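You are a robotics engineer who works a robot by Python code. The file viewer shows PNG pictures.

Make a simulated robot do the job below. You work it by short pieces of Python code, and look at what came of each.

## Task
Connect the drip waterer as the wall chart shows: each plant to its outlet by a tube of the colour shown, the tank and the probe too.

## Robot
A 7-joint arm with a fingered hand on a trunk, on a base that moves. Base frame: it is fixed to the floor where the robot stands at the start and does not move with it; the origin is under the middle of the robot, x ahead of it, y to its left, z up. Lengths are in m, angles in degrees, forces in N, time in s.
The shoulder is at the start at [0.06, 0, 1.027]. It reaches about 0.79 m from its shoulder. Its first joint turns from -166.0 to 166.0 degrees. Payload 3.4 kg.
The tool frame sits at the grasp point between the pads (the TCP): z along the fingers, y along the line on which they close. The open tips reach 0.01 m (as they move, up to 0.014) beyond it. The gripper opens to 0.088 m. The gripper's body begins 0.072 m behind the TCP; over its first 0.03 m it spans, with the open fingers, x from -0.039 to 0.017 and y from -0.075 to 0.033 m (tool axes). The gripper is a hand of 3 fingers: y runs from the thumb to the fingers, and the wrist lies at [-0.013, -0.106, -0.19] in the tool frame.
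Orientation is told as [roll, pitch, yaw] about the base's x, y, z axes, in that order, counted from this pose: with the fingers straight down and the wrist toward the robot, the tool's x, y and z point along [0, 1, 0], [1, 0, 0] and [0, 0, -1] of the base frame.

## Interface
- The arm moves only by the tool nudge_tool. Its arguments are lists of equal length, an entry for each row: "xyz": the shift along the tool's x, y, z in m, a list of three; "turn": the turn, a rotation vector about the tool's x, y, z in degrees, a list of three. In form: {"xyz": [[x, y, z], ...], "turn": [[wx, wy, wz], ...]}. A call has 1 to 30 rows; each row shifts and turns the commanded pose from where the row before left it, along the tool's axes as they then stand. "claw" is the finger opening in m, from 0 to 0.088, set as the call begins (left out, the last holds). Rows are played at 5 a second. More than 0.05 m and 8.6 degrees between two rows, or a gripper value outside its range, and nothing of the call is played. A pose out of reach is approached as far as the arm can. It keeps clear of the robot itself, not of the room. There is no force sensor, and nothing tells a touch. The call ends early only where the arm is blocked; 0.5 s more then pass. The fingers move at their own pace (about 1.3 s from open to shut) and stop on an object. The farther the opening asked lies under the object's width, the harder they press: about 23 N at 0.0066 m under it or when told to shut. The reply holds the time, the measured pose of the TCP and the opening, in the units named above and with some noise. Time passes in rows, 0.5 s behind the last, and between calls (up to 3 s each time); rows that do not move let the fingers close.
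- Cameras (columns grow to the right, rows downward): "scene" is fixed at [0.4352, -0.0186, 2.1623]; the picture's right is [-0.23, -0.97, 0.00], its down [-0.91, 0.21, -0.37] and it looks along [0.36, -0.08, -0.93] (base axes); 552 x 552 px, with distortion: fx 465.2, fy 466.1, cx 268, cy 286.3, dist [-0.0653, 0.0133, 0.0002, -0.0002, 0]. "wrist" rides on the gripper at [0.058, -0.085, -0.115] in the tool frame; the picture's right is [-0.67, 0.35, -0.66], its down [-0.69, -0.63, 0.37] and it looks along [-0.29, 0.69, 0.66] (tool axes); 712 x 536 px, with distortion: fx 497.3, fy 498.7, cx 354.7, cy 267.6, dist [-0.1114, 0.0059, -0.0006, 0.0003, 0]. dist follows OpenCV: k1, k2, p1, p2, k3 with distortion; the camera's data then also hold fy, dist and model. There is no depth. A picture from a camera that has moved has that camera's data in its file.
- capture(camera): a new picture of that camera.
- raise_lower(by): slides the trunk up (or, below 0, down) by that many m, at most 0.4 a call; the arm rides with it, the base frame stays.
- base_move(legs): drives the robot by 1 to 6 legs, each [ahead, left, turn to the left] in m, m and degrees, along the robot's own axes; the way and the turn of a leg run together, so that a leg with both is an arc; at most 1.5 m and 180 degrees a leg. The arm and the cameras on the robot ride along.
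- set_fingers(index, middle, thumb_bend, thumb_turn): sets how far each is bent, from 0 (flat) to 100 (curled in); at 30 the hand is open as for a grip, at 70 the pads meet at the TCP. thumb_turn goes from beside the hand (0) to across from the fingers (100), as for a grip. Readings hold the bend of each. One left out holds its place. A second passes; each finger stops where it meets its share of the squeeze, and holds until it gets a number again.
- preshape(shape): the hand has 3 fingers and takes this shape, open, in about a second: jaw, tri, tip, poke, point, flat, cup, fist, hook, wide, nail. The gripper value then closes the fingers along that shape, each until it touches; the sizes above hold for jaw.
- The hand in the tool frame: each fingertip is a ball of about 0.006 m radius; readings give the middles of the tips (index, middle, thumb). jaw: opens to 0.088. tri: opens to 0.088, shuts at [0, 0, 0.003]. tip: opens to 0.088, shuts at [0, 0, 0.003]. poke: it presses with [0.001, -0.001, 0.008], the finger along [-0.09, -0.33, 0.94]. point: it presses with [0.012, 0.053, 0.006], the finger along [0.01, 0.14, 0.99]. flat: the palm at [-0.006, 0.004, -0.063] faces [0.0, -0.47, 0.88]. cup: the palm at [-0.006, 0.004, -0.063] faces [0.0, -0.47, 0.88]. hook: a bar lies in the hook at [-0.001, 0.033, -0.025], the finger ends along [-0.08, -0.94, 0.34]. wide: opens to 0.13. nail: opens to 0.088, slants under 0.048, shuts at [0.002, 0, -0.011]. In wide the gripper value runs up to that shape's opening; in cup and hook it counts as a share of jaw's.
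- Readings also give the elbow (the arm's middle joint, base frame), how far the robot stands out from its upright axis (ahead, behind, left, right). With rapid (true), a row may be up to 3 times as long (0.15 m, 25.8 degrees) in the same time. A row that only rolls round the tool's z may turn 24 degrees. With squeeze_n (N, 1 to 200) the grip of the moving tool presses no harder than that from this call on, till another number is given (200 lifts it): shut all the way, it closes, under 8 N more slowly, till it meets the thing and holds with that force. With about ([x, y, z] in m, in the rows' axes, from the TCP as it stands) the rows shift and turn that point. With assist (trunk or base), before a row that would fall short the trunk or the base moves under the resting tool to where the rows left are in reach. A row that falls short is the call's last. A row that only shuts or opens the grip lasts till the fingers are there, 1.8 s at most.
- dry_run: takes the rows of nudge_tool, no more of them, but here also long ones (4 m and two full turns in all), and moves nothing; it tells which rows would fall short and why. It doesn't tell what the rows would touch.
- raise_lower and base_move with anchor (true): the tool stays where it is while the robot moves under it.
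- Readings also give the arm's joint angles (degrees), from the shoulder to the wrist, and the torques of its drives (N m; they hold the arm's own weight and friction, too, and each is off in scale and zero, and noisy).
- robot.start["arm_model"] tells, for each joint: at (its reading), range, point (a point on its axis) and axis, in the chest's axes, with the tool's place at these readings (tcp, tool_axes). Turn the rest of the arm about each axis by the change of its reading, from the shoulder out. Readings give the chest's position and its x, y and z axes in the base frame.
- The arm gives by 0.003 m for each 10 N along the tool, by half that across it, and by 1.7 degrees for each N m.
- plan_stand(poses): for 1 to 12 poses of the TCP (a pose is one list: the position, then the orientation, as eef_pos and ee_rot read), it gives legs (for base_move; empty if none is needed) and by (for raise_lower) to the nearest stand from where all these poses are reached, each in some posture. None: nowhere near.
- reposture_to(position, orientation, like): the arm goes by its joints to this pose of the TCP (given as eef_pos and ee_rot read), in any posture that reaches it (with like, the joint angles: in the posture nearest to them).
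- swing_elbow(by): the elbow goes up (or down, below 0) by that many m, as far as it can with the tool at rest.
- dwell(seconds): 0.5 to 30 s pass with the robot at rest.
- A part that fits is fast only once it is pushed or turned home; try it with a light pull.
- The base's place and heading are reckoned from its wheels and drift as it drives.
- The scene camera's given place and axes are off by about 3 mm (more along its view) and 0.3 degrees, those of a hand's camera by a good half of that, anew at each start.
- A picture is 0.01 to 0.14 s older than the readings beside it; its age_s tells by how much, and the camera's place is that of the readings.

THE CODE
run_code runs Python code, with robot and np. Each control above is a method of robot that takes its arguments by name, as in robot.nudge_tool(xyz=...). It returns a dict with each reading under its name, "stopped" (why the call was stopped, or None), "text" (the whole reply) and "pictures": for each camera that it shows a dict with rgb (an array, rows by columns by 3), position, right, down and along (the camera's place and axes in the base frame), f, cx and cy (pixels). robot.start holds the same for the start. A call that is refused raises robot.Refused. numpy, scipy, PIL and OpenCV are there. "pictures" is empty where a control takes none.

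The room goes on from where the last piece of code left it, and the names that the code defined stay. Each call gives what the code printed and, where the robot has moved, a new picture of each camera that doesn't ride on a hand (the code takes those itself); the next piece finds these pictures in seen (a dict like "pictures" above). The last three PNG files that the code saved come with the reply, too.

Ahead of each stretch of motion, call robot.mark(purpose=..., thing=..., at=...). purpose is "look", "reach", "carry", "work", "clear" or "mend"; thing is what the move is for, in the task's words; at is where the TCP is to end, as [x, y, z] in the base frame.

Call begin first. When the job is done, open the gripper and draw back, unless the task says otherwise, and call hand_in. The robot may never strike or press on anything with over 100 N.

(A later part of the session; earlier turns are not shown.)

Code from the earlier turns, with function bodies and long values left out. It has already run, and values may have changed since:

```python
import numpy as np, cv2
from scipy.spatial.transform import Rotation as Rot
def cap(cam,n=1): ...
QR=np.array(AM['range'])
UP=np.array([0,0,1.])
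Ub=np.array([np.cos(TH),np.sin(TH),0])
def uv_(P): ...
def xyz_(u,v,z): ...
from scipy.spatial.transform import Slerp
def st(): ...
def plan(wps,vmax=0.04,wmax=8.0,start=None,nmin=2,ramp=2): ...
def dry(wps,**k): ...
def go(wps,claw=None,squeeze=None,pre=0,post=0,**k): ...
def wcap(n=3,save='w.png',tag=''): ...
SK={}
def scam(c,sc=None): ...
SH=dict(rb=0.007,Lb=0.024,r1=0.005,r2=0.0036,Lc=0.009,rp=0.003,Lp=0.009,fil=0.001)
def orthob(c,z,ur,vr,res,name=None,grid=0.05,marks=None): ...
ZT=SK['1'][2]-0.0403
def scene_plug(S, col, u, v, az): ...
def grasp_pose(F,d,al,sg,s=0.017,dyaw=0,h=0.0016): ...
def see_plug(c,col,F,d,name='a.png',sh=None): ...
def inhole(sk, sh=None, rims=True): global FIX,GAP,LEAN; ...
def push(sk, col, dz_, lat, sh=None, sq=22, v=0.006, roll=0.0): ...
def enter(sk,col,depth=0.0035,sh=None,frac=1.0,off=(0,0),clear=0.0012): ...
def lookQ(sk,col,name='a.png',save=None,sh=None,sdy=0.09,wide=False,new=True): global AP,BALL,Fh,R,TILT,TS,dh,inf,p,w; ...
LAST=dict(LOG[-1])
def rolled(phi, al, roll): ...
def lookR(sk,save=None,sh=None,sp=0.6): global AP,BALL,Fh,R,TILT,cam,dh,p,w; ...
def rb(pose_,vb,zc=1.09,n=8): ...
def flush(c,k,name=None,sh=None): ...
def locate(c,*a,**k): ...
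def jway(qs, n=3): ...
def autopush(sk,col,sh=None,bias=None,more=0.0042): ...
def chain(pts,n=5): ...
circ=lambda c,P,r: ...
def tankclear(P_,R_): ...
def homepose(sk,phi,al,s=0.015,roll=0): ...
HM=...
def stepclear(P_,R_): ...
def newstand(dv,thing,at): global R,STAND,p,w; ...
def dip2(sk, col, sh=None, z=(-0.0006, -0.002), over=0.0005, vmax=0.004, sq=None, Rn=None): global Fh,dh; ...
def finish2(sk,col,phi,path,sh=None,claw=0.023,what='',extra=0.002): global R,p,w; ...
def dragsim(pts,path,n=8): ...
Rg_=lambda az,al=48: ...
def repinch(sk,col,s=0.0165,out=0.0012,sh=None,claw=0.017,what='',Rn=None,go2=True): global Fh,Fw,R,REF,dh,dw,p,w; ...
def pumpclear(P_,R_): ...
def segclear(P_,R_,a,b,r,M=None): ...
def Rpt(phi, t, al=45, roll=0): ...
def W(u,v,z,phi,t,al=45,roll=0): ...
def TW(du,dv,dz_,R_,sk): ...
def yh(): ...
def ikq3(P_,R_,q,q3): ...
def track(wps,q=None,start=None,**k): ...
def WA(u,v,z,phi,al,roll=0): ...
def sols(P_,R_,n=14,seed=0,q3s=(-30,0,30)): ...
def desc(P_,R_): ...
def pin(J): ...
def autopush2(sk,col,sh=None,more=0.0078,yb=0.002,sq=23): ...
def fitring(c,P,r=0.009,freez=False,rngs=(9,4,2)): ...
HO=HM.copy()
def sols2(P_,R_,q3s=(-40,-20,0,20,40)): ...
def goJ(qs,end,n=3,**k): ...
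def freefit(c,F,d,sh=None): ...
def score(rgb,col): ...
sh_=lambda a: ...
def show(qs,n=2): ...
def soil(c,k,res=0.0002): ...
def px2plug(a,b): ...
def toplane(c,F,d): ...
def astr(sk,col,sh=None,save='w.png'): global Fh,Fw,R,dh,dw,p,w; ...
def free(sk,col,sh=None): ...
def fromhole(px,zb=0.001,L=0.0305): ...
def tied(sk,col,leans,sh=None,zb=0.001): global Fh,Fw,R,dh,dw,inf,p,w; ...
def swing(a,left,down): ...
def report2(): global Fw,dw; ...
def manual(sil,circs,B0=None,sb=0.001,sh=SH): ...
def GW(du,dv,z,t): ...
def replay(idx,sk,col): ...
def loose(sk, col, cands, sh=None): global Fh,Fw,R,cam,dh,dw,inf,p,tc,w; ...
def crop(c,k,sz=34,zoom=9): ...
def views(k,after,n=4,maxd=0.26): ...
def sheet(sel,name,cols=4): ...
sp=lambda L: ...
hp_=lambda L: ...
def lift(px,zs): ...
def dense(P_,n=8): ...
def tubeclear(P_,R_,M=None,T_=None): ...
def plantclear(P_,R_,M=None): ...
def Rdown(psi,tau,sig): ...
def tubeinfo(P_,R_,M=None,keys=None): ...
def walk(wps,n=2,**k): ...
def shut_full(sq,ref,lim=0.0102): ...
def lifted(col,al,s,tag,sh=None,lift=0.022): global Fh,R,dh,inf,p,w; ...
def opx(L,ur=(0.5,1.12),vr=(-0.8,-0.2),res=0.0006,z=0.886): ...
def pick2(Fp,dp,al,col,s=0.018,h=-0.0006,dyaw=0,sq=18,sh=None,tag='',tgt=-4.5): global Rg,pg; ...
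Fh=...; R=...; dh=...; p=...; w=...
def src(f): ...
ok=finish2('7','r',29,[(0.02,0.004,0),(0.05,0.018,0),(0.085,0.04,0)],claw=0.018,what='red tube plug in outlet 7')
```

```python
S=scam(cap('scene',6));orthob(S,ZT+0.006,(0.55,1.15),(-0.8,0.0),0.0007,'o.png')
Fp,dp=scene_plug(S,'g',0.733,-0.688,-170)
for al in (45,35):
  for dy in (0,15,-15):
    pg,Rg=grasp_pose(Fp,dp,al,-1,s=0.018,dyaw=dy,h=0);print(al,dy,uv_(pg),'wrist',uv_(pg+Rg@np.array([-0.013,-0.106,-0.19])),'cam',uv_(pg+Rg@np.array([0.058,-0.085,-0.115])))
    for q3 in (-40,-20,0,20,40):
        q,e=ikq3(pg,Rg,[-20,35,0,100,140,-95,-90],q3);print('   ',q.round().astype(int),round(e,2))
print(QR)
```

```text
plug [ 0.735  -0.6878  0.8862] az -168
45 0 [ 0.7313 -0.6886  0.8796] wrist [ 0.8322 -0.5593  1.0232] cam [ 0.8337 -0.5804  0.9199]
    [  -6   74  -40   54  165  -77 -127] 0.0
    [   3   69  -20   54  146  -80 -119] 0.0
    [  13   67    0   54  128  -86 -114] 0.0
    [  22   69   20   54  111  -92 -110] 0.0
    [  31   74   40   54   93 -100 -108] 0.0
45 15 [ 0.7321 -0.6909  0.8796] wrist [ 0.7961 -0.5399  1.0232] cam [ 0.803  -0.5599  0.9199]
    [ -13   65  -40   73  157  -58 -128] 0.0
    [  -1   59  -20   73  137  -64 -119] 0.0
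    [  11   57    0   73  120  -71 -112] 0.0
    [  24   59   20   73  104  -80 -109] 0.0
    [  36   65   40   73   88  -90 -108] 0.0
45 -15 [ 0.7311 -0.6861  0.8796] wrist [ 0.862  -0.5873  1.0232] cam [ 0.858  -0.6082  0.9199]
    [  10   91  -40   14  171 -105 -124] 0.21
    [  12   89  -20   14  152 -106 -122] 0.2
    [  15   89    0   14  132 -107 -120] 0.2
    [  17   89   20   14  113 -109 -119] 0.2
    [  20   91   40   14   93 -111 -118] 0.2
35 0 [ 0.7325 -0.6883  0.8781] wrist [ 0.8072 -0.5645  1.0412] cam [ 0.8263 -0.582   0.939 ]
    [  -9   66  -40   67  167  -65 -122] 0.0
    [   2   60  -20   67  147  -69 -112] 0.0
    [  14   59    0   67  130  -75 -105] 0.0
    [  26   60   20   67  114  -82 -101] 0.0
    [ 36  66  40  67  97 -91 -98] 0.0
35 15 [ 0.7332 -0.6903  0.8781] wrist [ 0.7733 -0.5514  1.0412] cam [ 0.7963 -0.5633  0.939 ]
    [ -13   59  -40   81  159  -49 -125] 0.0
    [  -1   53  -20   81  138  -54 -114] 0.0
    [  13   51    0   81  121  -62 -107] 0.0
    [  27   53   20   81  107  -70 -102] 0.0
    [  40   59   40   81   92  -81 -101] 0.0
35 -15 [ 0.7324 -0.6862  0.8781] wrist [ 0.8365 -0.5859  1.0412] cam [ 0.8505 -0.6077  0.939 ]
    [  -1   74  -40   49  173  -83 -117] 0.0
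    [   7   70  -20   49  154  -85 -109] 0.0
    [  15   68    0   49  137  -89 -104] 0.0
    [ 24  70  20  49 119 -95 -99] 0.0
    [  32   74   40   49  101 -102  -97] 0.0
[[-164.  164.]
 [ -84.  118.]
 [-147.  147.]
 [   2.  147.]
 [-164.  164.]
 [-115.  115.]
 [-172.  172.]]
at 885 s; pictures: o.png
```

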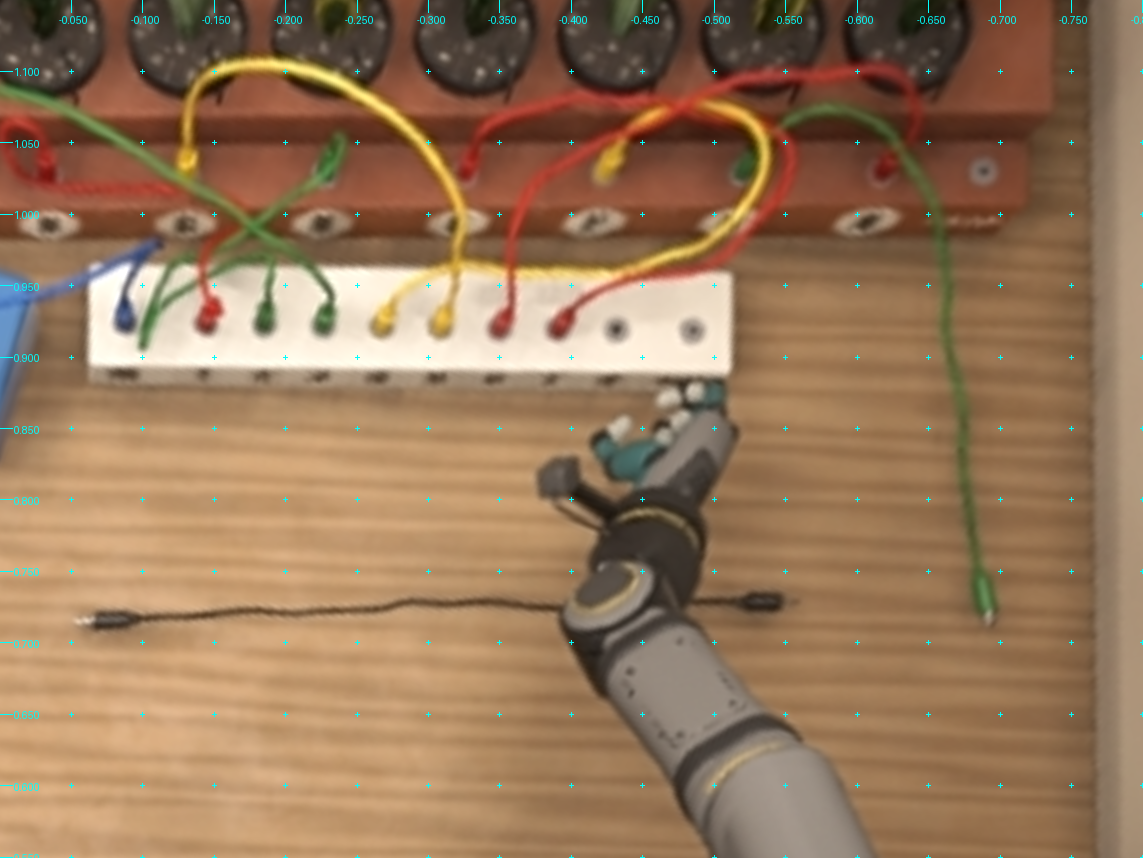

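```python
pg,Rg=grasp_pose(Fp,dp,45,-1,s=0.018,dyaw=3,h=0)
ph=pg+UP*0.04+Ub*0.0
q0=np.array(LAST['joint angles']);q1,e=ikq3(ph,Rg,[13,67,0,54,128,-86,-114],0);print(q1.round(),e)
def mid(t,P_):
    return (P_,Slerp([0,1],Rot.from_matrix([R,Rg]))(t).as_matrix())
wps=[mid(0.25,xyz_(0.80,-0.49,0.975)),mid(0.6,xyz_(0.755,-0.60,0.97)),mid(0.9,xyz_(0.733,-0.675,0.94)),(ph,Rg)]
Q=track(wps,start=(p,R),vmax=0.035,wmax=7);print(Q.round().astype(int))
x,t,poses=plan(wps,start=(p,R),vmax=0.035,wmax=7)
for P_,R_ in poses[::2]: print(desc(P_,R_),'low %.3f'%(min((P_+R_@m[:3])[2]-m[3] for m in HM)-ZT),'vmin %.3f'%min(uv_(P_+R_@m[:3])[1]-m[3] for m in HM))
dry(wps,start=(p,R),vmax=0.035,wmax=7)
```

```text
[  12.   60.    0.   60.  127.  -85. -116.] 5.551115123125783e-13
[[  -4   23    4  118   68  -30    0    0]
 [  -5   20    3  117   82  -28  -16    0]
 [  -3   19    2  115   99  -28  -36    0]
 [   0   18    4  113  111  -32  -53    0]
 [   3   19    5  110  120  -36  -66    0]
 [   6   20    5  107  125  -41  -76    0]
 [   8   22    5  103  129  -46  -84    0]
 [  10   25    5   99  130  -52  -90    0]
 [  11   28    5   95  131  -57  -96    0]
 [  12   33    4   89  131  -63 -100    0]
 [  12   38    3   84  131  -68 -105    0]
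 [  12   43    1   78  130  -73 -108    0]
 [  12   50    0   71  129  -78 -112    0]
 [  12   56   -1   64  128  -82 -115    0]
 [  12   60   -1   60  128  -84 -116    0]]
pos [ 0.827 -0.433  0.974] phi 29 roll 6 plugdown 89 cam [ 0.763 -0.357  1.081] tank 0.371 pump 0.065 low 0.087 vmin -0.483
pos [ 0.809 -0.466  0.984] phi 28 roll 4 plugdown 78 cam [ 0.769 -0.382  1.095] tank 0.396 pump 0.083 low 0.097 vmin -0.513
pos [ 0.79  -0.508  0.986] phi 26 roll 2 plugdown 65 cam [ 0.778 -0.415  1.096] tank 0.424 pump 0.098 low 0.100 vmin -0.551
pos [ 0.772 -0.556  0.984] phi 24 roll 1 plugdown 52 cam [ 0.787 -0.455  1.087] tank 0.455 pump 0.112 low 0.098 vmin -0.598
pos [ 0.758 -0.601  0.98 ] phi 22 roll -0 plugdown 40 cam [ 0.798 -0.495  1.07 ] tank 0.483 pump 0.122 low 0.093 vmin -0.643
pos [ 0.747 -0.642  0.967] phi 19 roll -1 plugdown 27 cam [ 0.808 -0.532  1.039] tank 0.508 pump 0.129 low 0.080 vmin -0.683
pos [ 0.741 -0.674  0.945] phi 16 roll -0 plugdown 14 cam [ 0.82  -0.563  0.995] tank 0.512 pump 0.083 low 0.059 vmin -0.715
pos [ 0.74  -0.686  0.926] phi 15 roll 0 plugdown 7 cam [ 0.828 -0.576  0.96 ] tank 0.506 pump 0.064 low 0.039 vmin -0.728
15 rows: every row is in reach
fingertips at the last pose, as now bent (base frame): [[0.849, -0.566, 0.925], [0.855, -0.544, 0.953], [0.838, -0.537, 0.927]]
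at 885 s; pictures: scene
```

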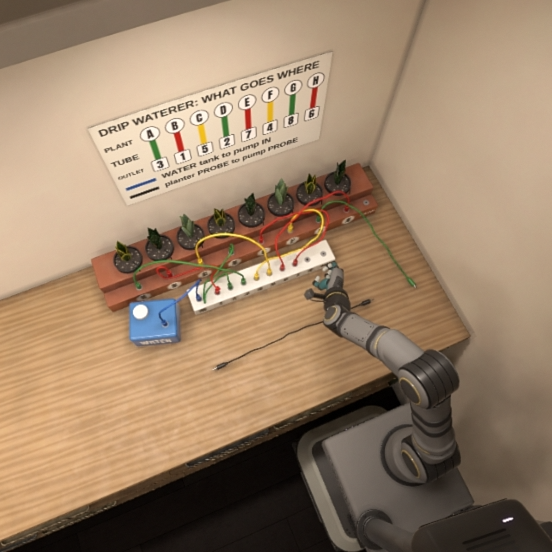

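```python
robot.mark(purpose='reach',thing='free plug of the green tube from G',at=list(map(float,pg)))
go(wps,start=(p,R),vmax=0.028,wmax=5.5,claw=0.025);st()
w=wcap(n=2,tag='g8 hover');p,R=locate(w)
Fp,dp=see_plug(w,'g',Fp,dp)
```

```text
t 889.1 uvz [ 0.731  -0.6893  0.9195] rpy [-44.9, -0.1, -65.8] gap 0.0248 q [13.0, 59.9, 1.4, 59.6, 126.0, -85.6, -115.8] elb [ 0.5442 -0.4895  1.1847]
   tips [[0.0021, 0.0188, -0.0097], [-0.0082, -0.0022, -0.0401], [0.0017, -0.0194, -0.0116]] bend [70.0, 93.0, 50.0, 100.0] tq [0.99, -13.26, -0.75, -4.17, -0.52, -0.2, 0.0]
seen [ 0.7305 -0.6918  0.8845] az -168.0 el -0.3 moved [-4.5 -4.  -1.8] h 4.7 100 0.16
at 889 s; pictures: scene, w.png, a.png
```

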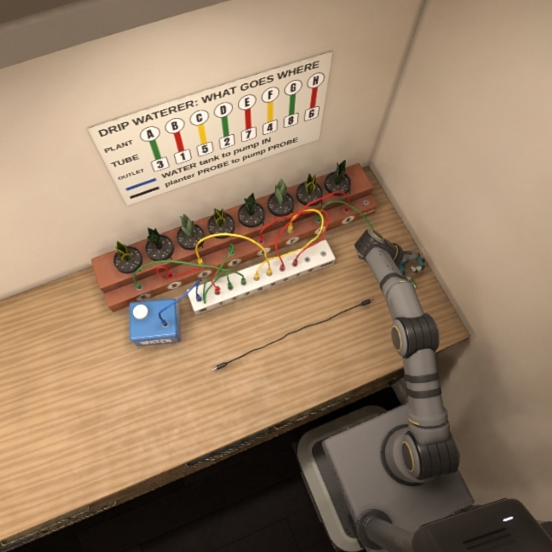

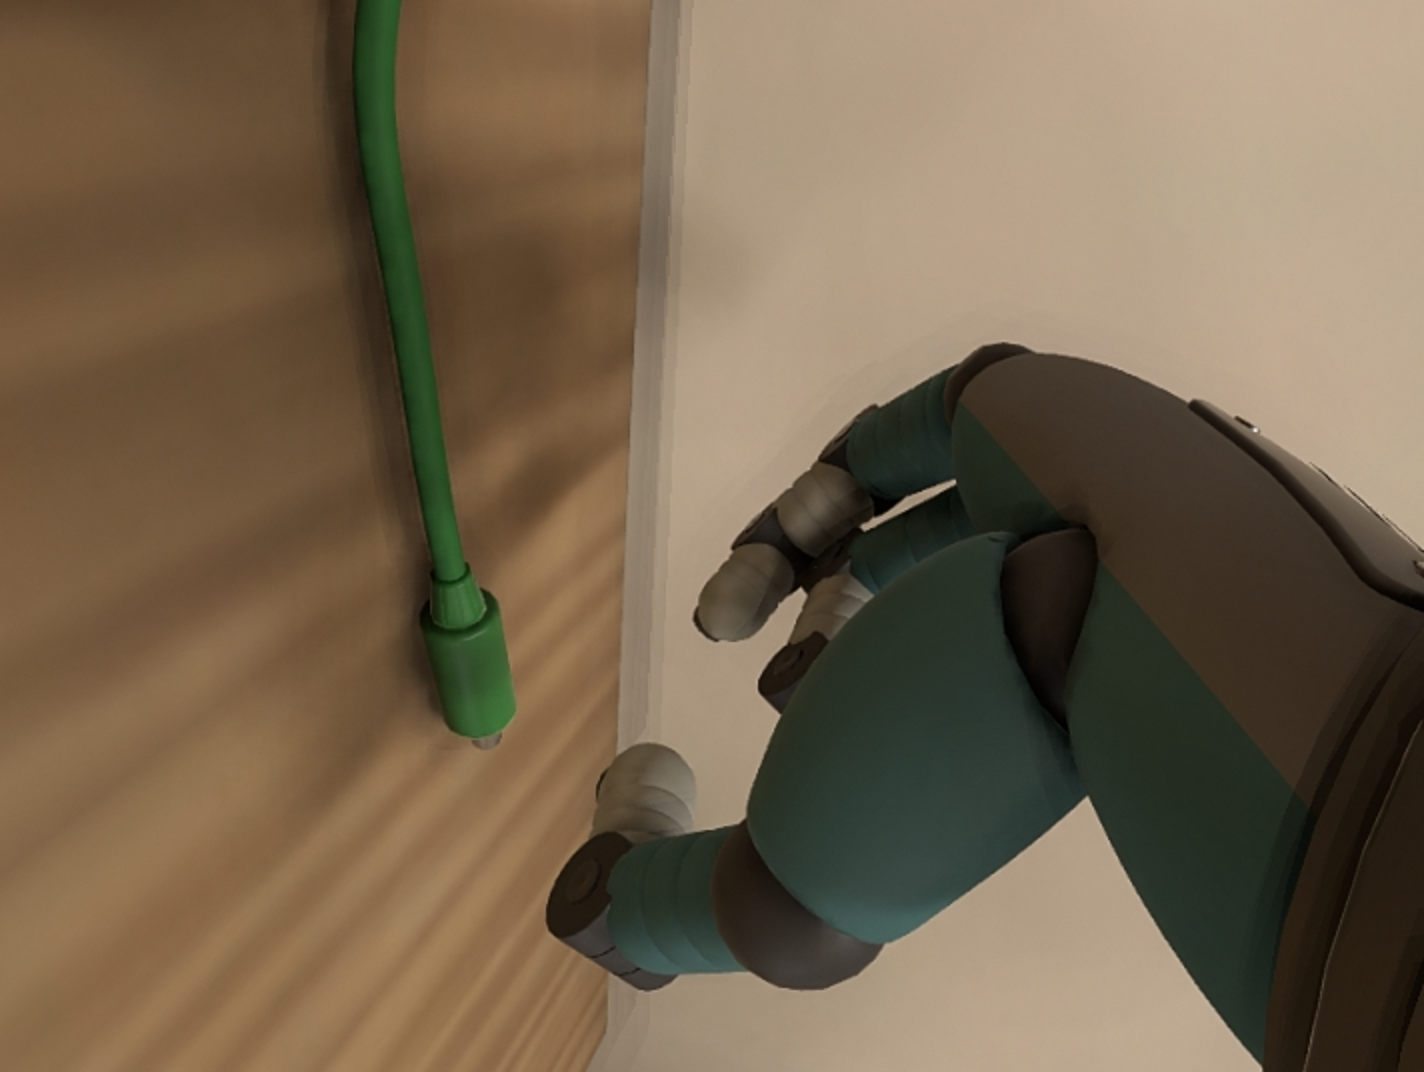

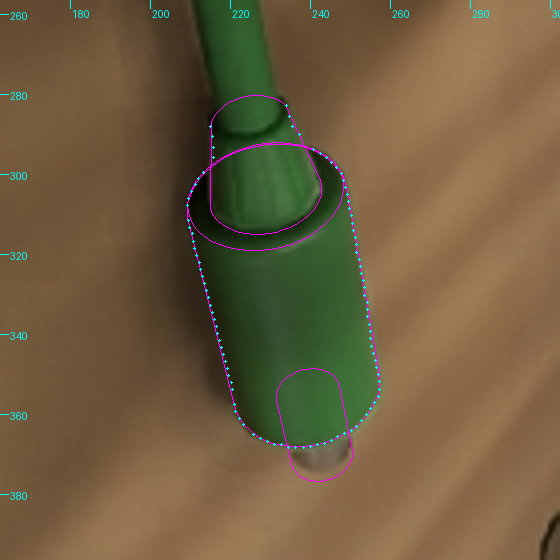

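```python
pick2(Fp,dp,45,'g',s=0.0175,h=0.0003,tag='g8')
```

```text
down [ 0.2 -0.3 -3.2]
  gap 0.0143 [-0.8  2.2 -5.2]
  gap 0.009 [-0.9  1.8 -4.9]
t 894.4 uvz [ 0.7237 -0.6923  0.8998] rpy [-45.1, -0.2, -68.3] gap 0.0087 q [13.9, 62.6, 1.9, 58.8, 126.2, -86.0, -113.4] elb [ 0.5483 -0.4983  1.1741]
   tips [[0.0028, 0.0089, -0.0102], [-0.0074, -0.0018, -0.0494], [0.0017, -0.0119, -0.0113]] bend [74.0, 100.0, 50.0, 100.0] tq [1.12, -13.98, -0.87, -4.11, -0.48, -0.23, 0.03]
held al 44.8 dy 0.000 s -14.1 out 0.8 n 66 med 0.06 scores [66, 65, 63, 63, 63, 38] x idx 2.8 thumb 1.7
at 894 s; pictures: scene, w.png, a.png
```

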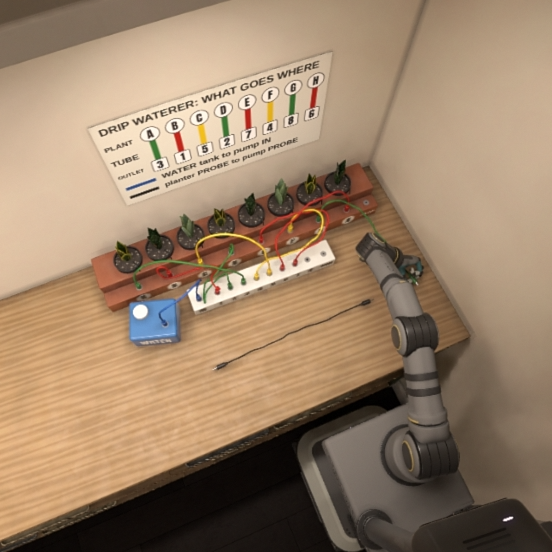

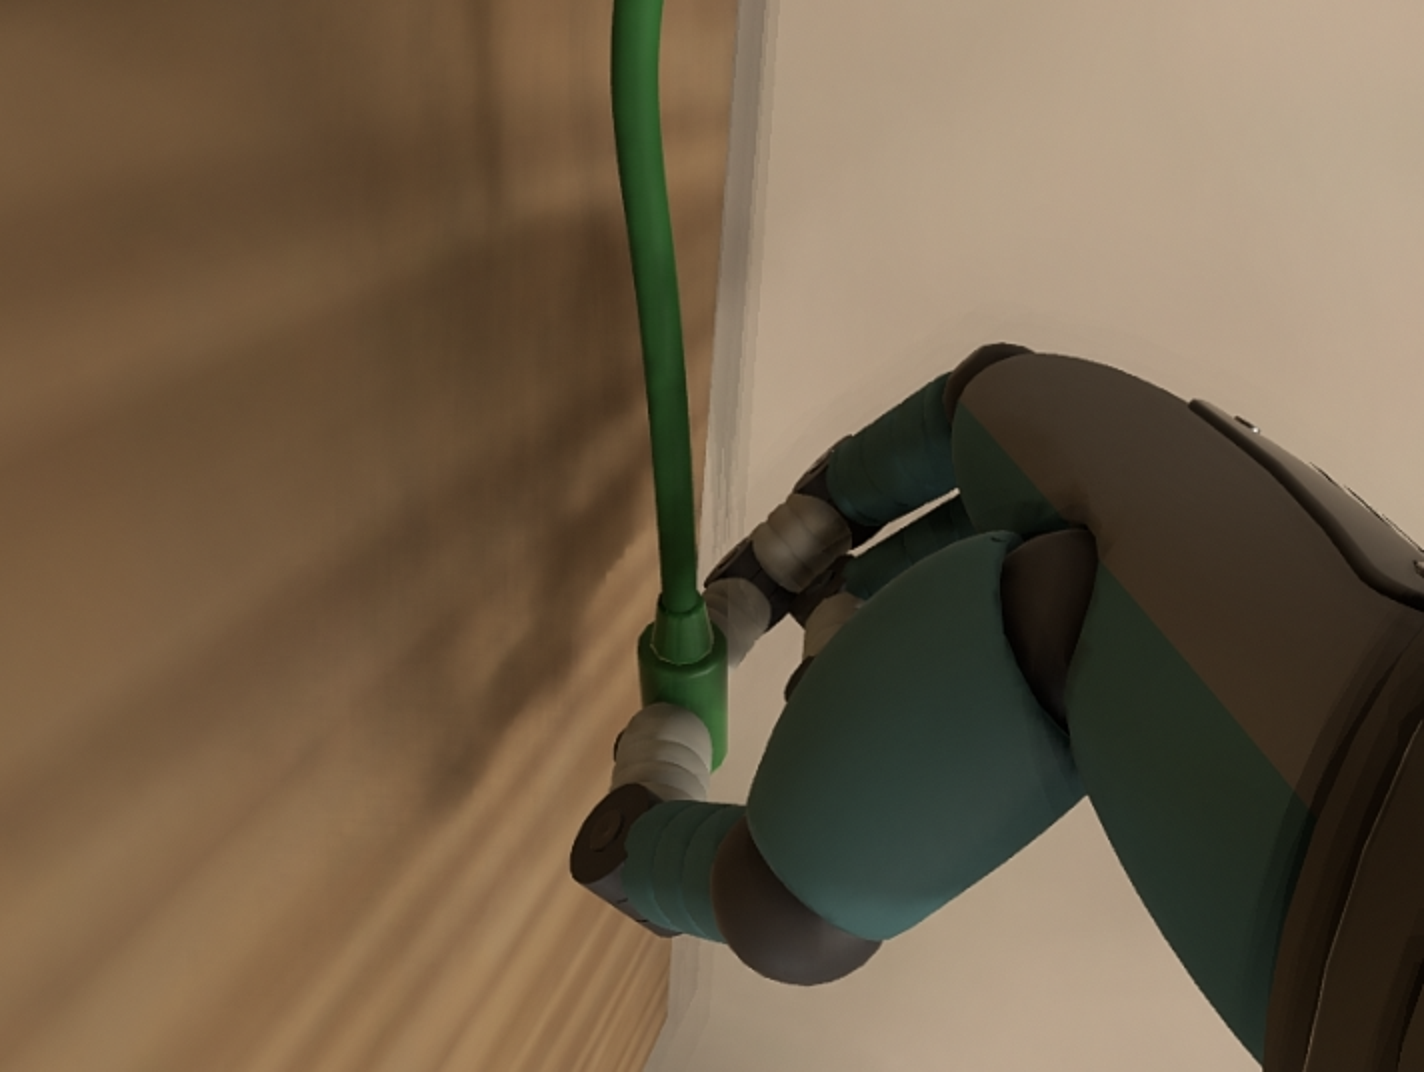

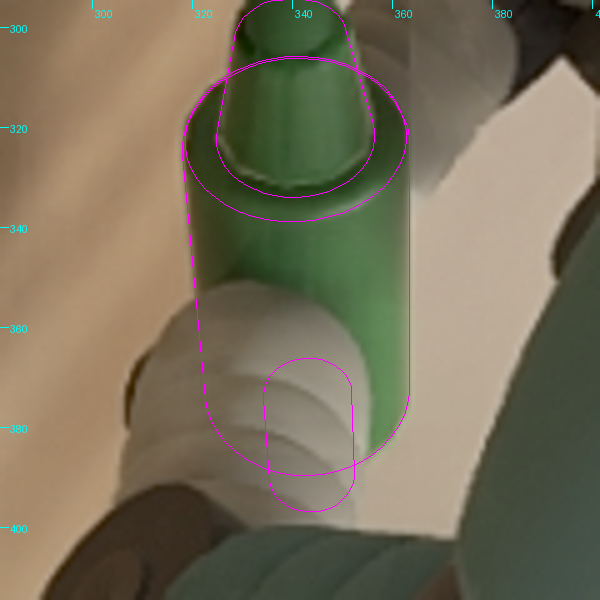

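```python
print(desc(p,R),'|',desc(*W(0.733,-0.69,0.908,12,0)),'|',desc(*W(0.733,-0.69,0.908,12,1)))
wps=[W(0.755,-0.675,0.935,14,0.15),W(0.80,-0.61,0.96,21,0.5),W(0.84,-0.52,0.97,27,0.88),WA(0.865,-0.465,0.968,29,45,0)]
Q=track(wps,start=(p,R),vmax=0.02,wmax=4.5);print(Q[::2].round().astype(int))
x,t,poses=plan(wps,start=(p,R),vmax=0.02,wmax=4.5)
for P_,R_ in poses[::3]: print(desc(P_,R_),'dG %.3f'%np.linalg.norm(P_+R_@(Fh-dh*0.04)-SK['G']-UP*0.04))
dry(wps,start=(p,R),vmax=0.02,wmax=4.5)
```

```text
pos [ 0.735 -0.688  0.906] phi 12 roll 0 plugdown -0 cam [ 0.828 -0.582  0.941] tank 0.508 pump 0.061 | pos [ 0.733 -0.69   0.908] phi 12 roll -0 plugdown -0 cam [ 0.826 -0.584  0.942] tank 0.511 pump 0.064 | pos [ 0.733 -0.69   0.908] phi 12 roll 0 plugdown 90 cam [ 0.682 -0.615  1.021] tank 0.621 pump 0.149
[[  14   61    2   60  126  -85 -113    0]
 [  15   54    4   66  128  -79 -109    0]
 [  16   48    5   72  129  -72 -105    0]
 [  16   42    7   79  129  -65 -100    0]
 [  17   38    8   85  129  -56  -95    0]
 [  16   33    8   91  128  -48  -88    0]
 [  16   30    8   97  126  -39  -82    0]
 [  14   27    7  102  122  -29  -72    0]
 [   9   25    1  107  112  -20  -55    0]
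 [  -2   25   -8  111   82  -12  -18    0]
 [   3   27    1  111   56  -17   11    0]
 [   5   29    6  111   48  -21   20    0]]
pos [ 0.737 -0.687  0.911] phi 12 roll 0 plugdown 1 cam [ 0.829 -0.581  0.948] tank 0.509 pump 0.063 dG 0.309
pos [ 0.756 -0.674  0.936] phi 14 roll -0 plugdown 14 cam [ 0.833 -0.568  0.996] tank 0.517 pump 0.086 dG 0.283
pos [ 0.775 -0.652  0.949] phi 17 roll -0 plugdown 27 cam [ 0.832 -0.547  1.031] tank 0.516 pump 0.111 dG 0.254
pos [ 0.793 -0.622  0.957] phi 20 roll -0 plugdown 40 cam [ 0.826 -0.521  1.057] tank 0.498 pump 0.096 dG 0.226
pos [ 0.809 -0.592  0.964] phi 22 roll -0 plugdown 53 cam [ 0.815 -0.499  1.075] tank 0.485 pump 0.081 dG 0.202
pos [ 0.823 -0.559  0.968] phi 25 roll -0 plugdown 66 cam [ 0.802 -0.477  1.086] tank 0.473 pump 0.072 dG 0.184
pos [ 0.84  -0.521  0.97 ] phi 27 roll -0 plugdown 79 cam [ 0.791 -0.451  1.087] tank 0.452 pump 0.053 dG 0.167
pos [ 0.862 -0.472  0.968] phi 29 roll -0 plugdown 89 cam [ 0.793 -0.414  1.082] tank 0.416 pump 0.043 dG 0.152
23 rows: every row is in reach
fingertips at the last pose, as now bent (base frame): [[0.936, -0.321, 0.968], [0.902, -0.334, 0.989], [0.921, -0.306, 0.969]]
at 894 s; pictures: scene
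```

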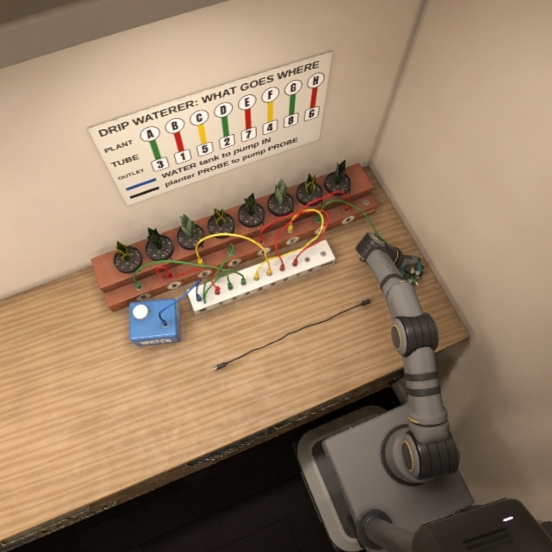

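```python
for sk in ('8','pr'):
  for phi in (15,22,29):
    P_,R_=homepose(sk,phi,45,s=0.014);print(sk,phi,pumpclear(P_,R_)[0]);sols2(P_,R_,q3s=(0,10))
for ph_ in (20,24):
    wps=[W(0.755,-0.675,0.935,13,0.15),W(0.80,-0.61,0.96,15,0.48),W(0.84,-0.52,0.968,ph_-3,0.82),WA(0.868,-0.46,0.966,ph_,45,1)]
    Q=track(wps,start=(p,R),vmax=0.02,wmax=4.5);print(Q[-12:].round().astype(int))
```

```text
8 15 0.0079
   [[-11, 0, -96, 34, 183], [-3, 10, -100, 38, 182]]
   [[-11, 0, 84, -34, 3], [-3, 10, 80, -38, 2]]
8 22 0.0079
   [[-9, 0, -107, 28, 188], [-1, 10, -110, 32, 185]]
   [[-9, 0, 73, -28, 8], [-1, 10, 70, -32, 5]]
8 29 0.0079
   [[-6, 0, -122, 22, 196], [2, 10, -121, 26, 191]]
   [[-6, 0, 58, -22, 16], [2, 10, 59, -26, 11]]
pr 15 0.0079
   [[-4, 0, -104, 29, 186], [4, 10, -107, 34, 184]]
   [[-4, 0, 76, -29, 6], [4, 10, 73, -34, 4]]
pr 22 0.0079
   [[-2, 0, -117, 24, 193], [6, 10, -118, 28, 189]]
   [[-2, 0, 63, -24, 13], [6, 10, 62, -28, 9]]
pr 29 0.0079
   [[1, 0, -136, 19, 205], [9, 10, -132, 22, 196]]
   [[1, 0, 44, -19, 25], [9, 10, 48, -22, 16]]
[[ 14  35   8  88 129 -52 -84   0]
 [ 14  33   8  91 128 -48 -79   0]
 [ 13  31   7  94 127 -44 -74   0]
 [ 11  30   7  97 125 -40 -68   0]
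 [  9  29   5 100 121 -36 -62   0]
 [  6  28   4 102 117 -32 -53   0]
 [  3  27   1 104 111 -29 -44   0]
 [ -1  27  -1 106 103 -26 -32   0]
 [ -5  28  -4 107  93 -24 -19   0]
 [ -8  29  -6 108  82 -24  -4   0]
 [ -9  30  -5 108  73 -25   7   0]
 [ -9  31  -5 108  69 -26  12   0]]
[[ 14  35   8  89 129 -52 -84   0]
 [ 14  33   8  92 128 -47 -80   0]
 [ 13  31   8  95 127 -43 -75   0]
 [ 12  29   7  98 125 -38 -70   0]
 [ 10  28   6 100 121 -34 -64   0]
 [  8  27   4 103 117 -30 -56   0]
 [  4  27   1 105 110 -26 -46   0]
 [  0  27  -2 107 101 -22 -33   0]
 [ -4  27  -5 108  89 -20 -17   0]
 [ -6  28  -6 109  74 -20   0   0]
 [ -6  29  -4 109  64 -22  12   0]
 [ -5  30  -2 109  60 -24  17   0]]
at 894 s; pictures: none, as the robot has not moved
```

```python
def plugclear(P_,R_,sk,M=None):
    M=HM if M is None else M;X=P_+M[:,:3]@R_.T-SK[sk];d=np.hypot(np.linalg.norm(X[:,:2],axis=1)-np.where(X[:,2]<0.026,0.0065,0.004),np.maximum(X[:,2]-0.06,0))-M[:,3];return d.min().round(4)
for phi in (15,22,26,29):
    P_,R_=homepose('8',phi,45,s=0.014);print(phi,plugclear(P_,R_,'7'),plugclear(P_,R_,'7',HO))
```

```text
15 0.0015 0.0009
22 0.0057 0.0052
26 0.0081 0.0076
29 0.0099 0.0094
at 894 s; pictures: none, as the robot has not moved
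```

```python
wps=[W(0.755,-0.675,0.935,13,0.15),W(0.80,-0.61,0.96,15,0.48),W(0.84,-0.52,0.968,20,0.82),WA(0.875,-0.45,0.962,25,45,1)]
robot.mark(purpose='carry',thing='green tube plug to outlet 8',at=list(map(float,homepose('8',25,45,s=0.026)[0])))
go(wps,start=(p,R),vmax=0.019,wmax=4.3,squeeze=14);st()
lookQ('8','g',save='w.png')
```

```text
t 900.3 uvz [ 0.8795 -0.4483  0.9522] rpy [45.2, -0.6, -55.3] gap 0.008 q [-8.0, 32.1, -4.5, 107.1, 59.6, -22.8, 17.9] elb [ 0.4724 -0.4189  1.2889]
   tips [[0.0028, 0.0089, -0.0102], [-0.0074, -0.0018, -0.0494], [0.0017, -0.0119, -0.0113]] bend [74.0, 100.0, 50.0, 100.0] tq [1.85, -10.35, -0.88, -4.49, -0.24, -0.43, 0.03]
held al 40.6 dy -0.049 s -13.6 out 0.7 n 62 med 0.18 scores [58, 58, 56, 55, 53, 52] x idx 2.8 thumb 1.7
   sd [0.2 0.2 0.3] tip-sock [-31.9 -27.9  19.1] ball [-31.7 -27.9  21.9] tilt [-4.8  0.1] axis at pinch [-30.1 -27.9  41.6] t 900.3
at 900 s; pictures: scene, w.png, a.png
```

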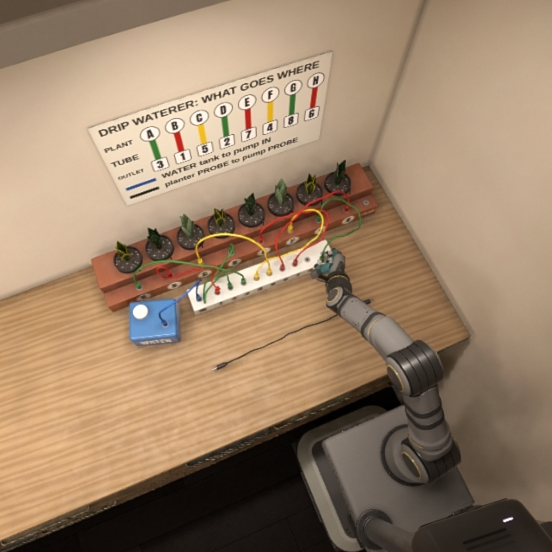

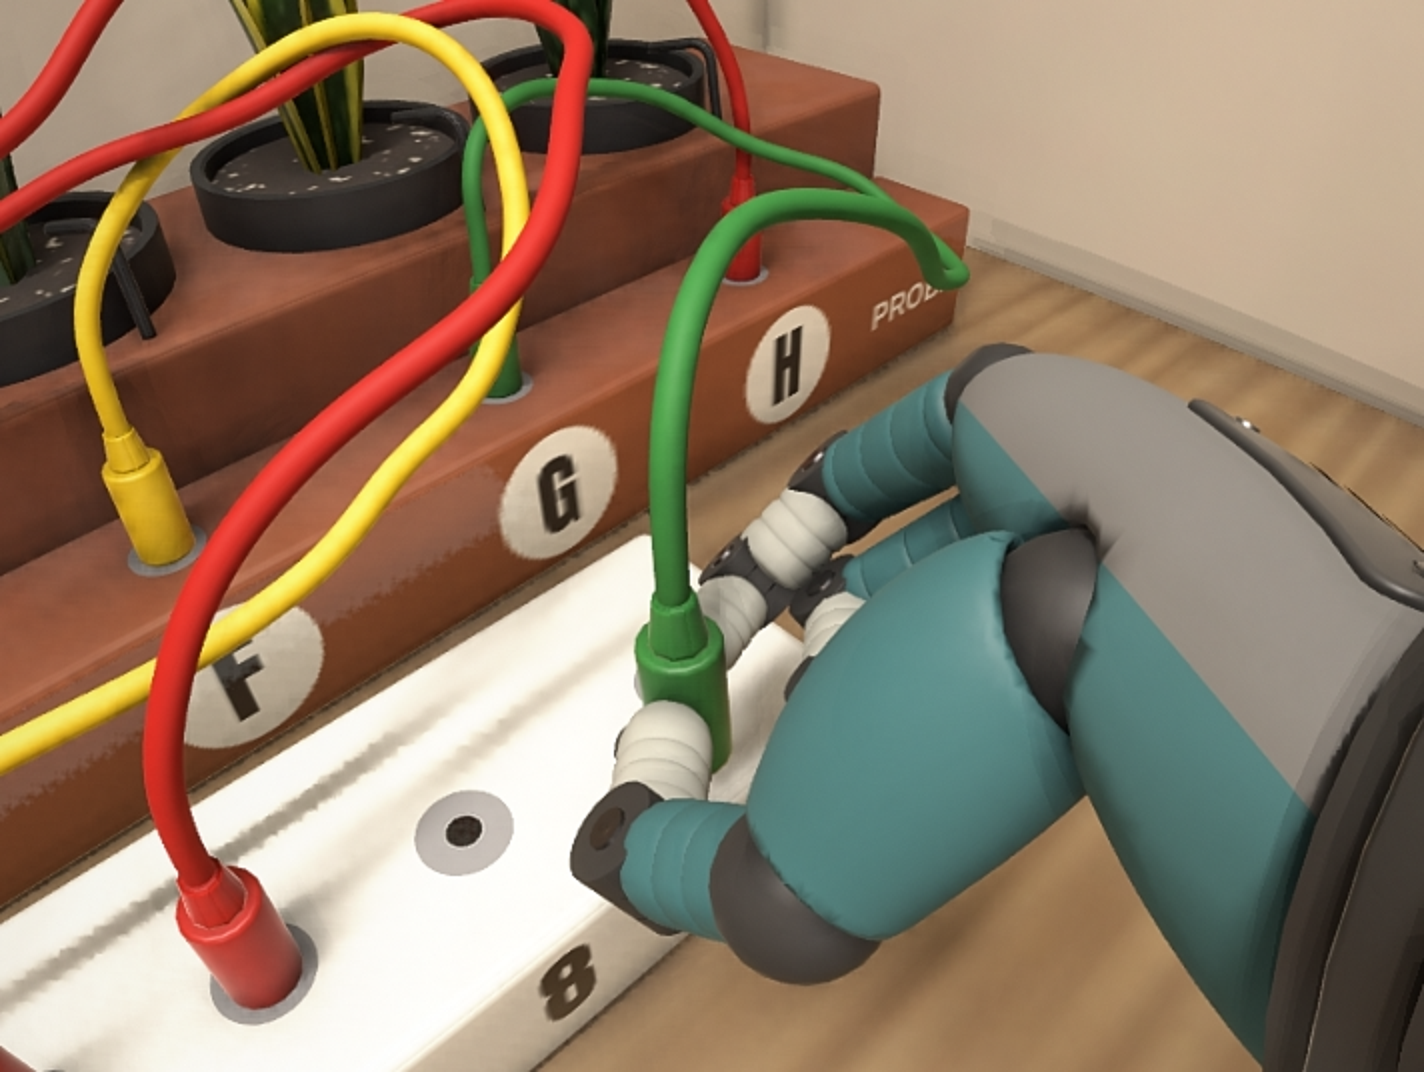

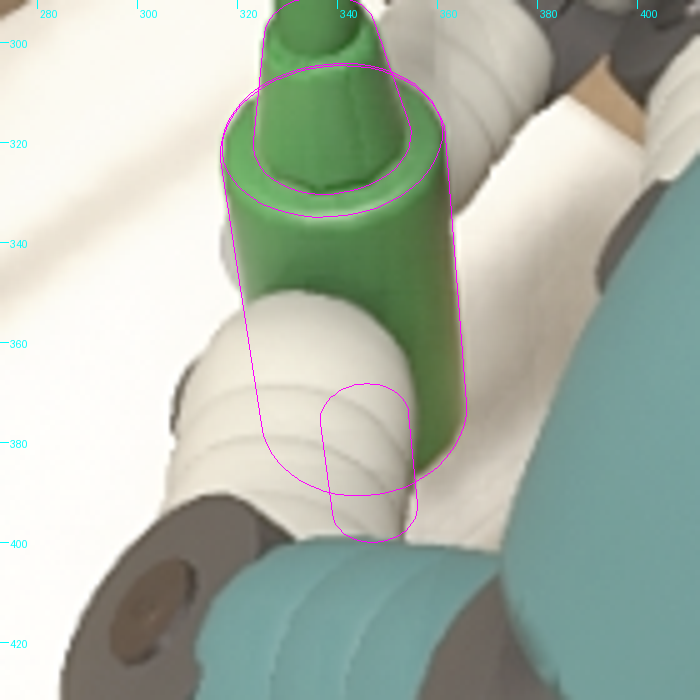

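```python
Ri=rolled(25,42,2.5);tipT=Fh+dh*SH['Lp'];print(pumpclear(SK['8']-Ri@Fh,Ri),plugclear(SK['8']-Ri@Fh,Ri,'7'))
go([TW(-0.010,-0.008,0.010,Ri,'8'),TW(-0.0005,0,0.0035,Ri,'8')],start=(p,R),vmax=0.010,wmax=3);st();REF=dict(LAST)
lookQ('8','g',save='w.png')
```

```text
(np.float64(0.0071), array([ 0.002, -0.015, -0.011,  0.006])) 0.0079
t 902.1 uvz [ 0.9088 -0.4223  0.9366] rpy [48.0, -2.6, -55.4] gap 0.008 q [-10.2, 39.9, -2.9, 99.6, 59.6, -27.7, 20.2] elb [ 0.4979 -0.4034  1.2615]
   tips [[0.0028, 0.0089, -0.0102], [-0.0074, -0.0018, -0.0494], [0.0025, -0.0125, -0.0121]] bend [74.0, 100.0, 50.0, 100.0] tq [1.12, -11.21, -0.71, -4.47, -0.15, -0.59, -0.02]
held al 42.4 dy -0.076 s -14.0 out 1.1 n 61 med 0.17 scores [56, 53, 52, 51, 51, 48] x idx 2.8 thumb 2.5
   sd [0.3 0.2 0.4] tip-sock [-1.2  0.1  3.8] ball [-1.2 -0.   6.6] tilt [-0.5  1.6] axis at pinch [-1.  -0.6 26.7] t 902.1
at 902 s; pictures: scene, w.png, a.png
```

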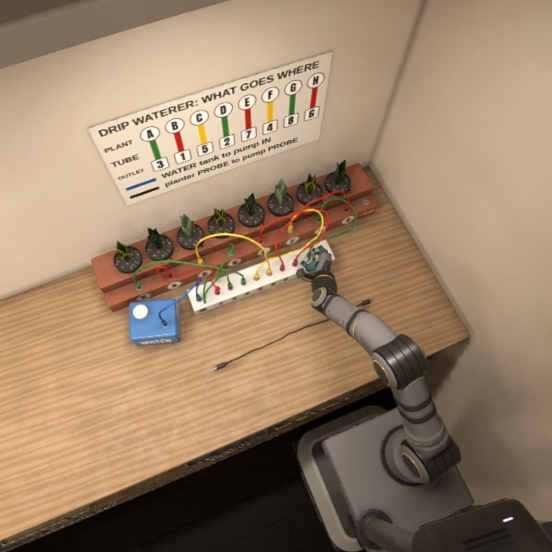

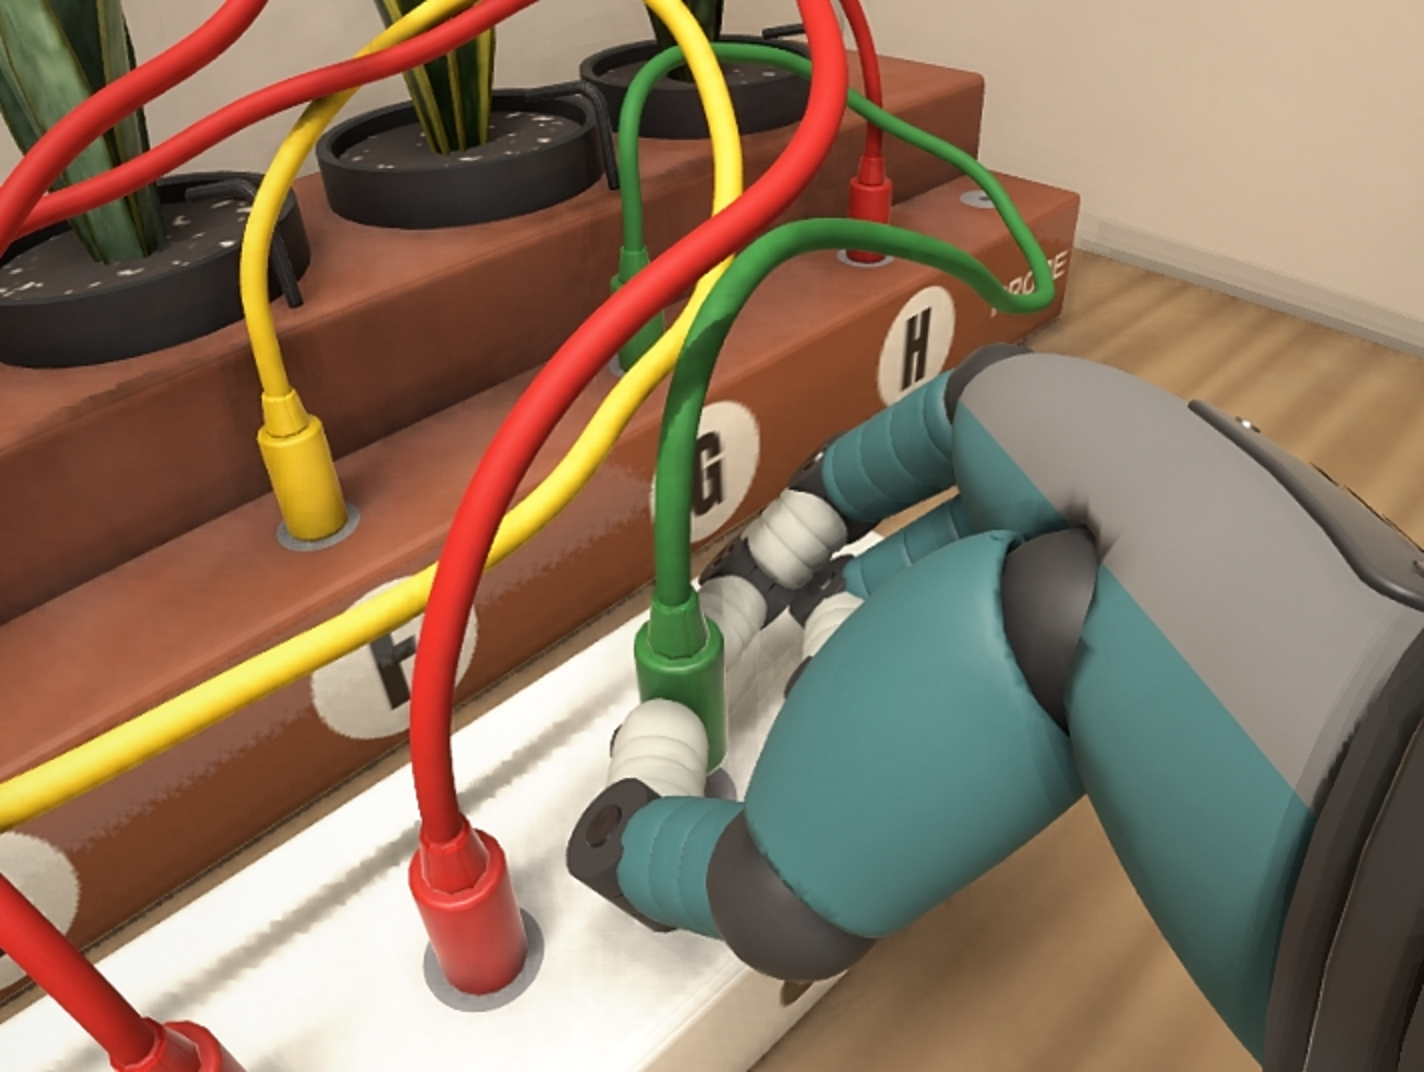

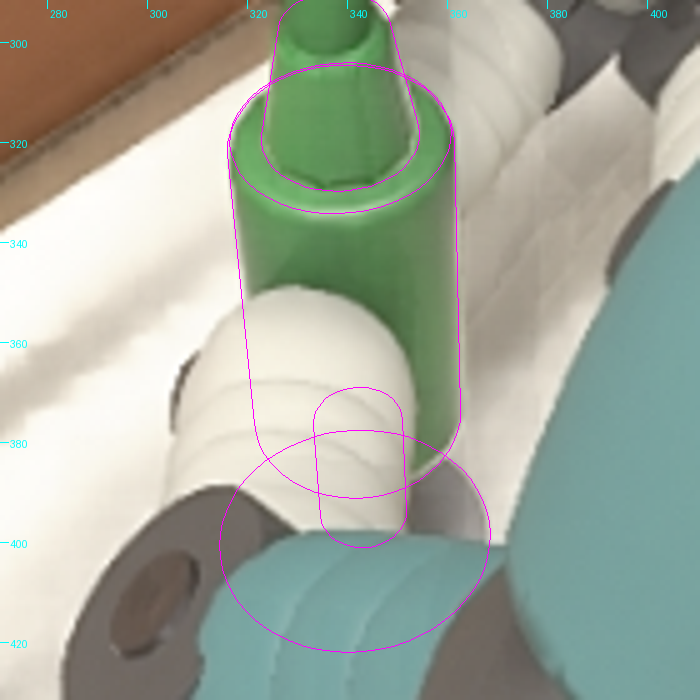

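```python
robot.mark(purpose='work',thing='green tube plug into outlet 8',at=list(map(float,SK['8']-R@Fh)))
enter('8','g',depth=0.0045,clear=0.0015,frac=0.7,off=(-0.0004,0.0002))
if BALL[2]<0.0012 and np.linalg.norm(BALL[:2])<0.0012 and 0.002<GAP<0.0075 and np.abs(LEAN).max()<6:
    push('8','g',GAP+0.007,FIX*0.7-yh()*0.001,sq=23);st()
```

```text
force [-1.   0.9 -2.6]
held al 43.5 dy -0.105 s -13.9 out 0.2 n 61 med 0.20 scores [61, 60, 58, 58, 56, 56] x idx 2.8 thumb 4.2
   sd [0.3 0.2 0.3] tip-sock [-0.2  0.1 -2.7] ball [-0.2 -0.   0.1] tilt [0.3 2.5] axis at pinch [-0.3 -0.9 20.3] t 903.5
   in hole: gap 6.2 lean [-0.4 -2.6] fix [0.1 1. ] {'n': 64, 'med': 0.19, 'dl': np.float64(-0.07)}
force [-6.   3.3 -9.4]
held al 44.9 dy -0.107 s -11.9 out -0.5 n 56 med 0.23 scores [59, 59, 58, 41, 38, 10] x idx 2.8 thumb 6.5
   sd [0.2 0.2 0.3] tip-sock [ 0.   0.3 -7.9] ball [-0.1  0.1 -5.1] tilt [1.9 3.2] axis at pinch [-0.7 -0.9 12.9] t 904.8
   in hole: gap 0.9 lean [-1.8 -3.2] fix [0.5 0.9] {'n': 63, 'med': 0.13, 'dl': np.float64(-0.07)}
t 904.8 uvz [ 0.9086 -0.4219  0.9223] rpy [48.1, -4.1, -55.5] gap 0.0078 q [-10.2, 42.9, -2.4, 98.9, 56.3, -30.6, 23.4] elb [ 0.5102 -0.4055  1.2548]
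   tips [[0.0028, 0.0087, -0.0109], [-0.0074, -0.0018, -0.0494], [0.0065, -0.0111, -0.0134]] bend [74.0, 100.0, 50.0, 100.0] tq [-0.59, -5.03, 1.42, 1.27, 0.12, 1.65, -0.28]
at 905 s; pictures: scene, a.png
```

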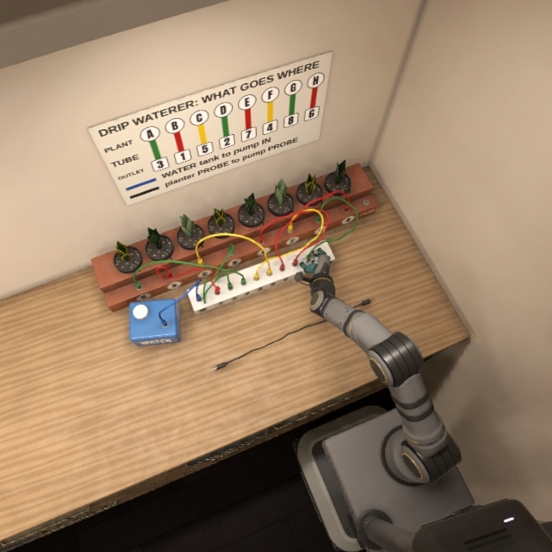

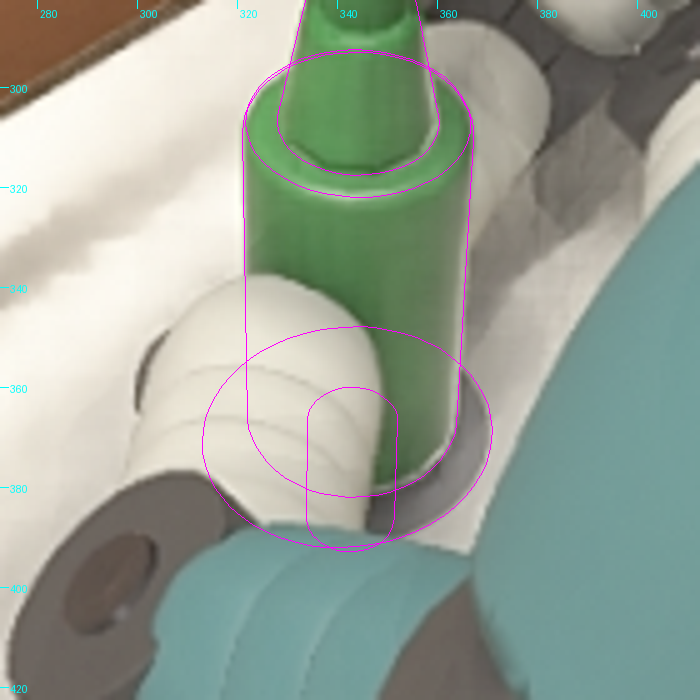

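```python
push('8','g',0.0025,FIX*0.8,sq=24,roll=0.4);st()
```

```text
force [ -5.4   3.7 -11.6]
held al 44.0 dy -0.084 s -11.2 out -0.5 n 59 med 0.26 scores [49, 48, 40, 37, 36, 34] x idx 2.8 thumb 6.5
   sd [0.2 0.2 0.3] tip-sock [ 0.1 -0.3 -9. ] ball [ 0.1 -0.4 -6.2] tilt [1.8 1. ] axis at pinch [-0.5 -0.7 11.1] t 905.5
   in hole: gap 0.2 lean [-2.  -1.1] fix [0.5 0.3] {'n': 54, 'med': 0.2, 'dl': np.float64(-0.11)}
t 905.5 uvz [ 0.9109 -0.4215  0.9204] rpy [48.0, -4.7, -55.8] gap 0.0077 q [-10.6, 43.5, -2.5, 98.5, 56.5, -31.3, 23.1] elb [ 0.5082 -0.4003  1.2505]
   tips [[0.0028, 0.0087, -0.0109], [-0.0074, -0.0018, -0.0494], [0.0065, -0.0111, -0.0134]] bend [74.0, 100.0, 50.0, 100.0] tq [-1.3, -3.7, 1.54, 1.88, 0.18, 2.0, -0.33]
at 905 s; pictures: scene, a.png
```

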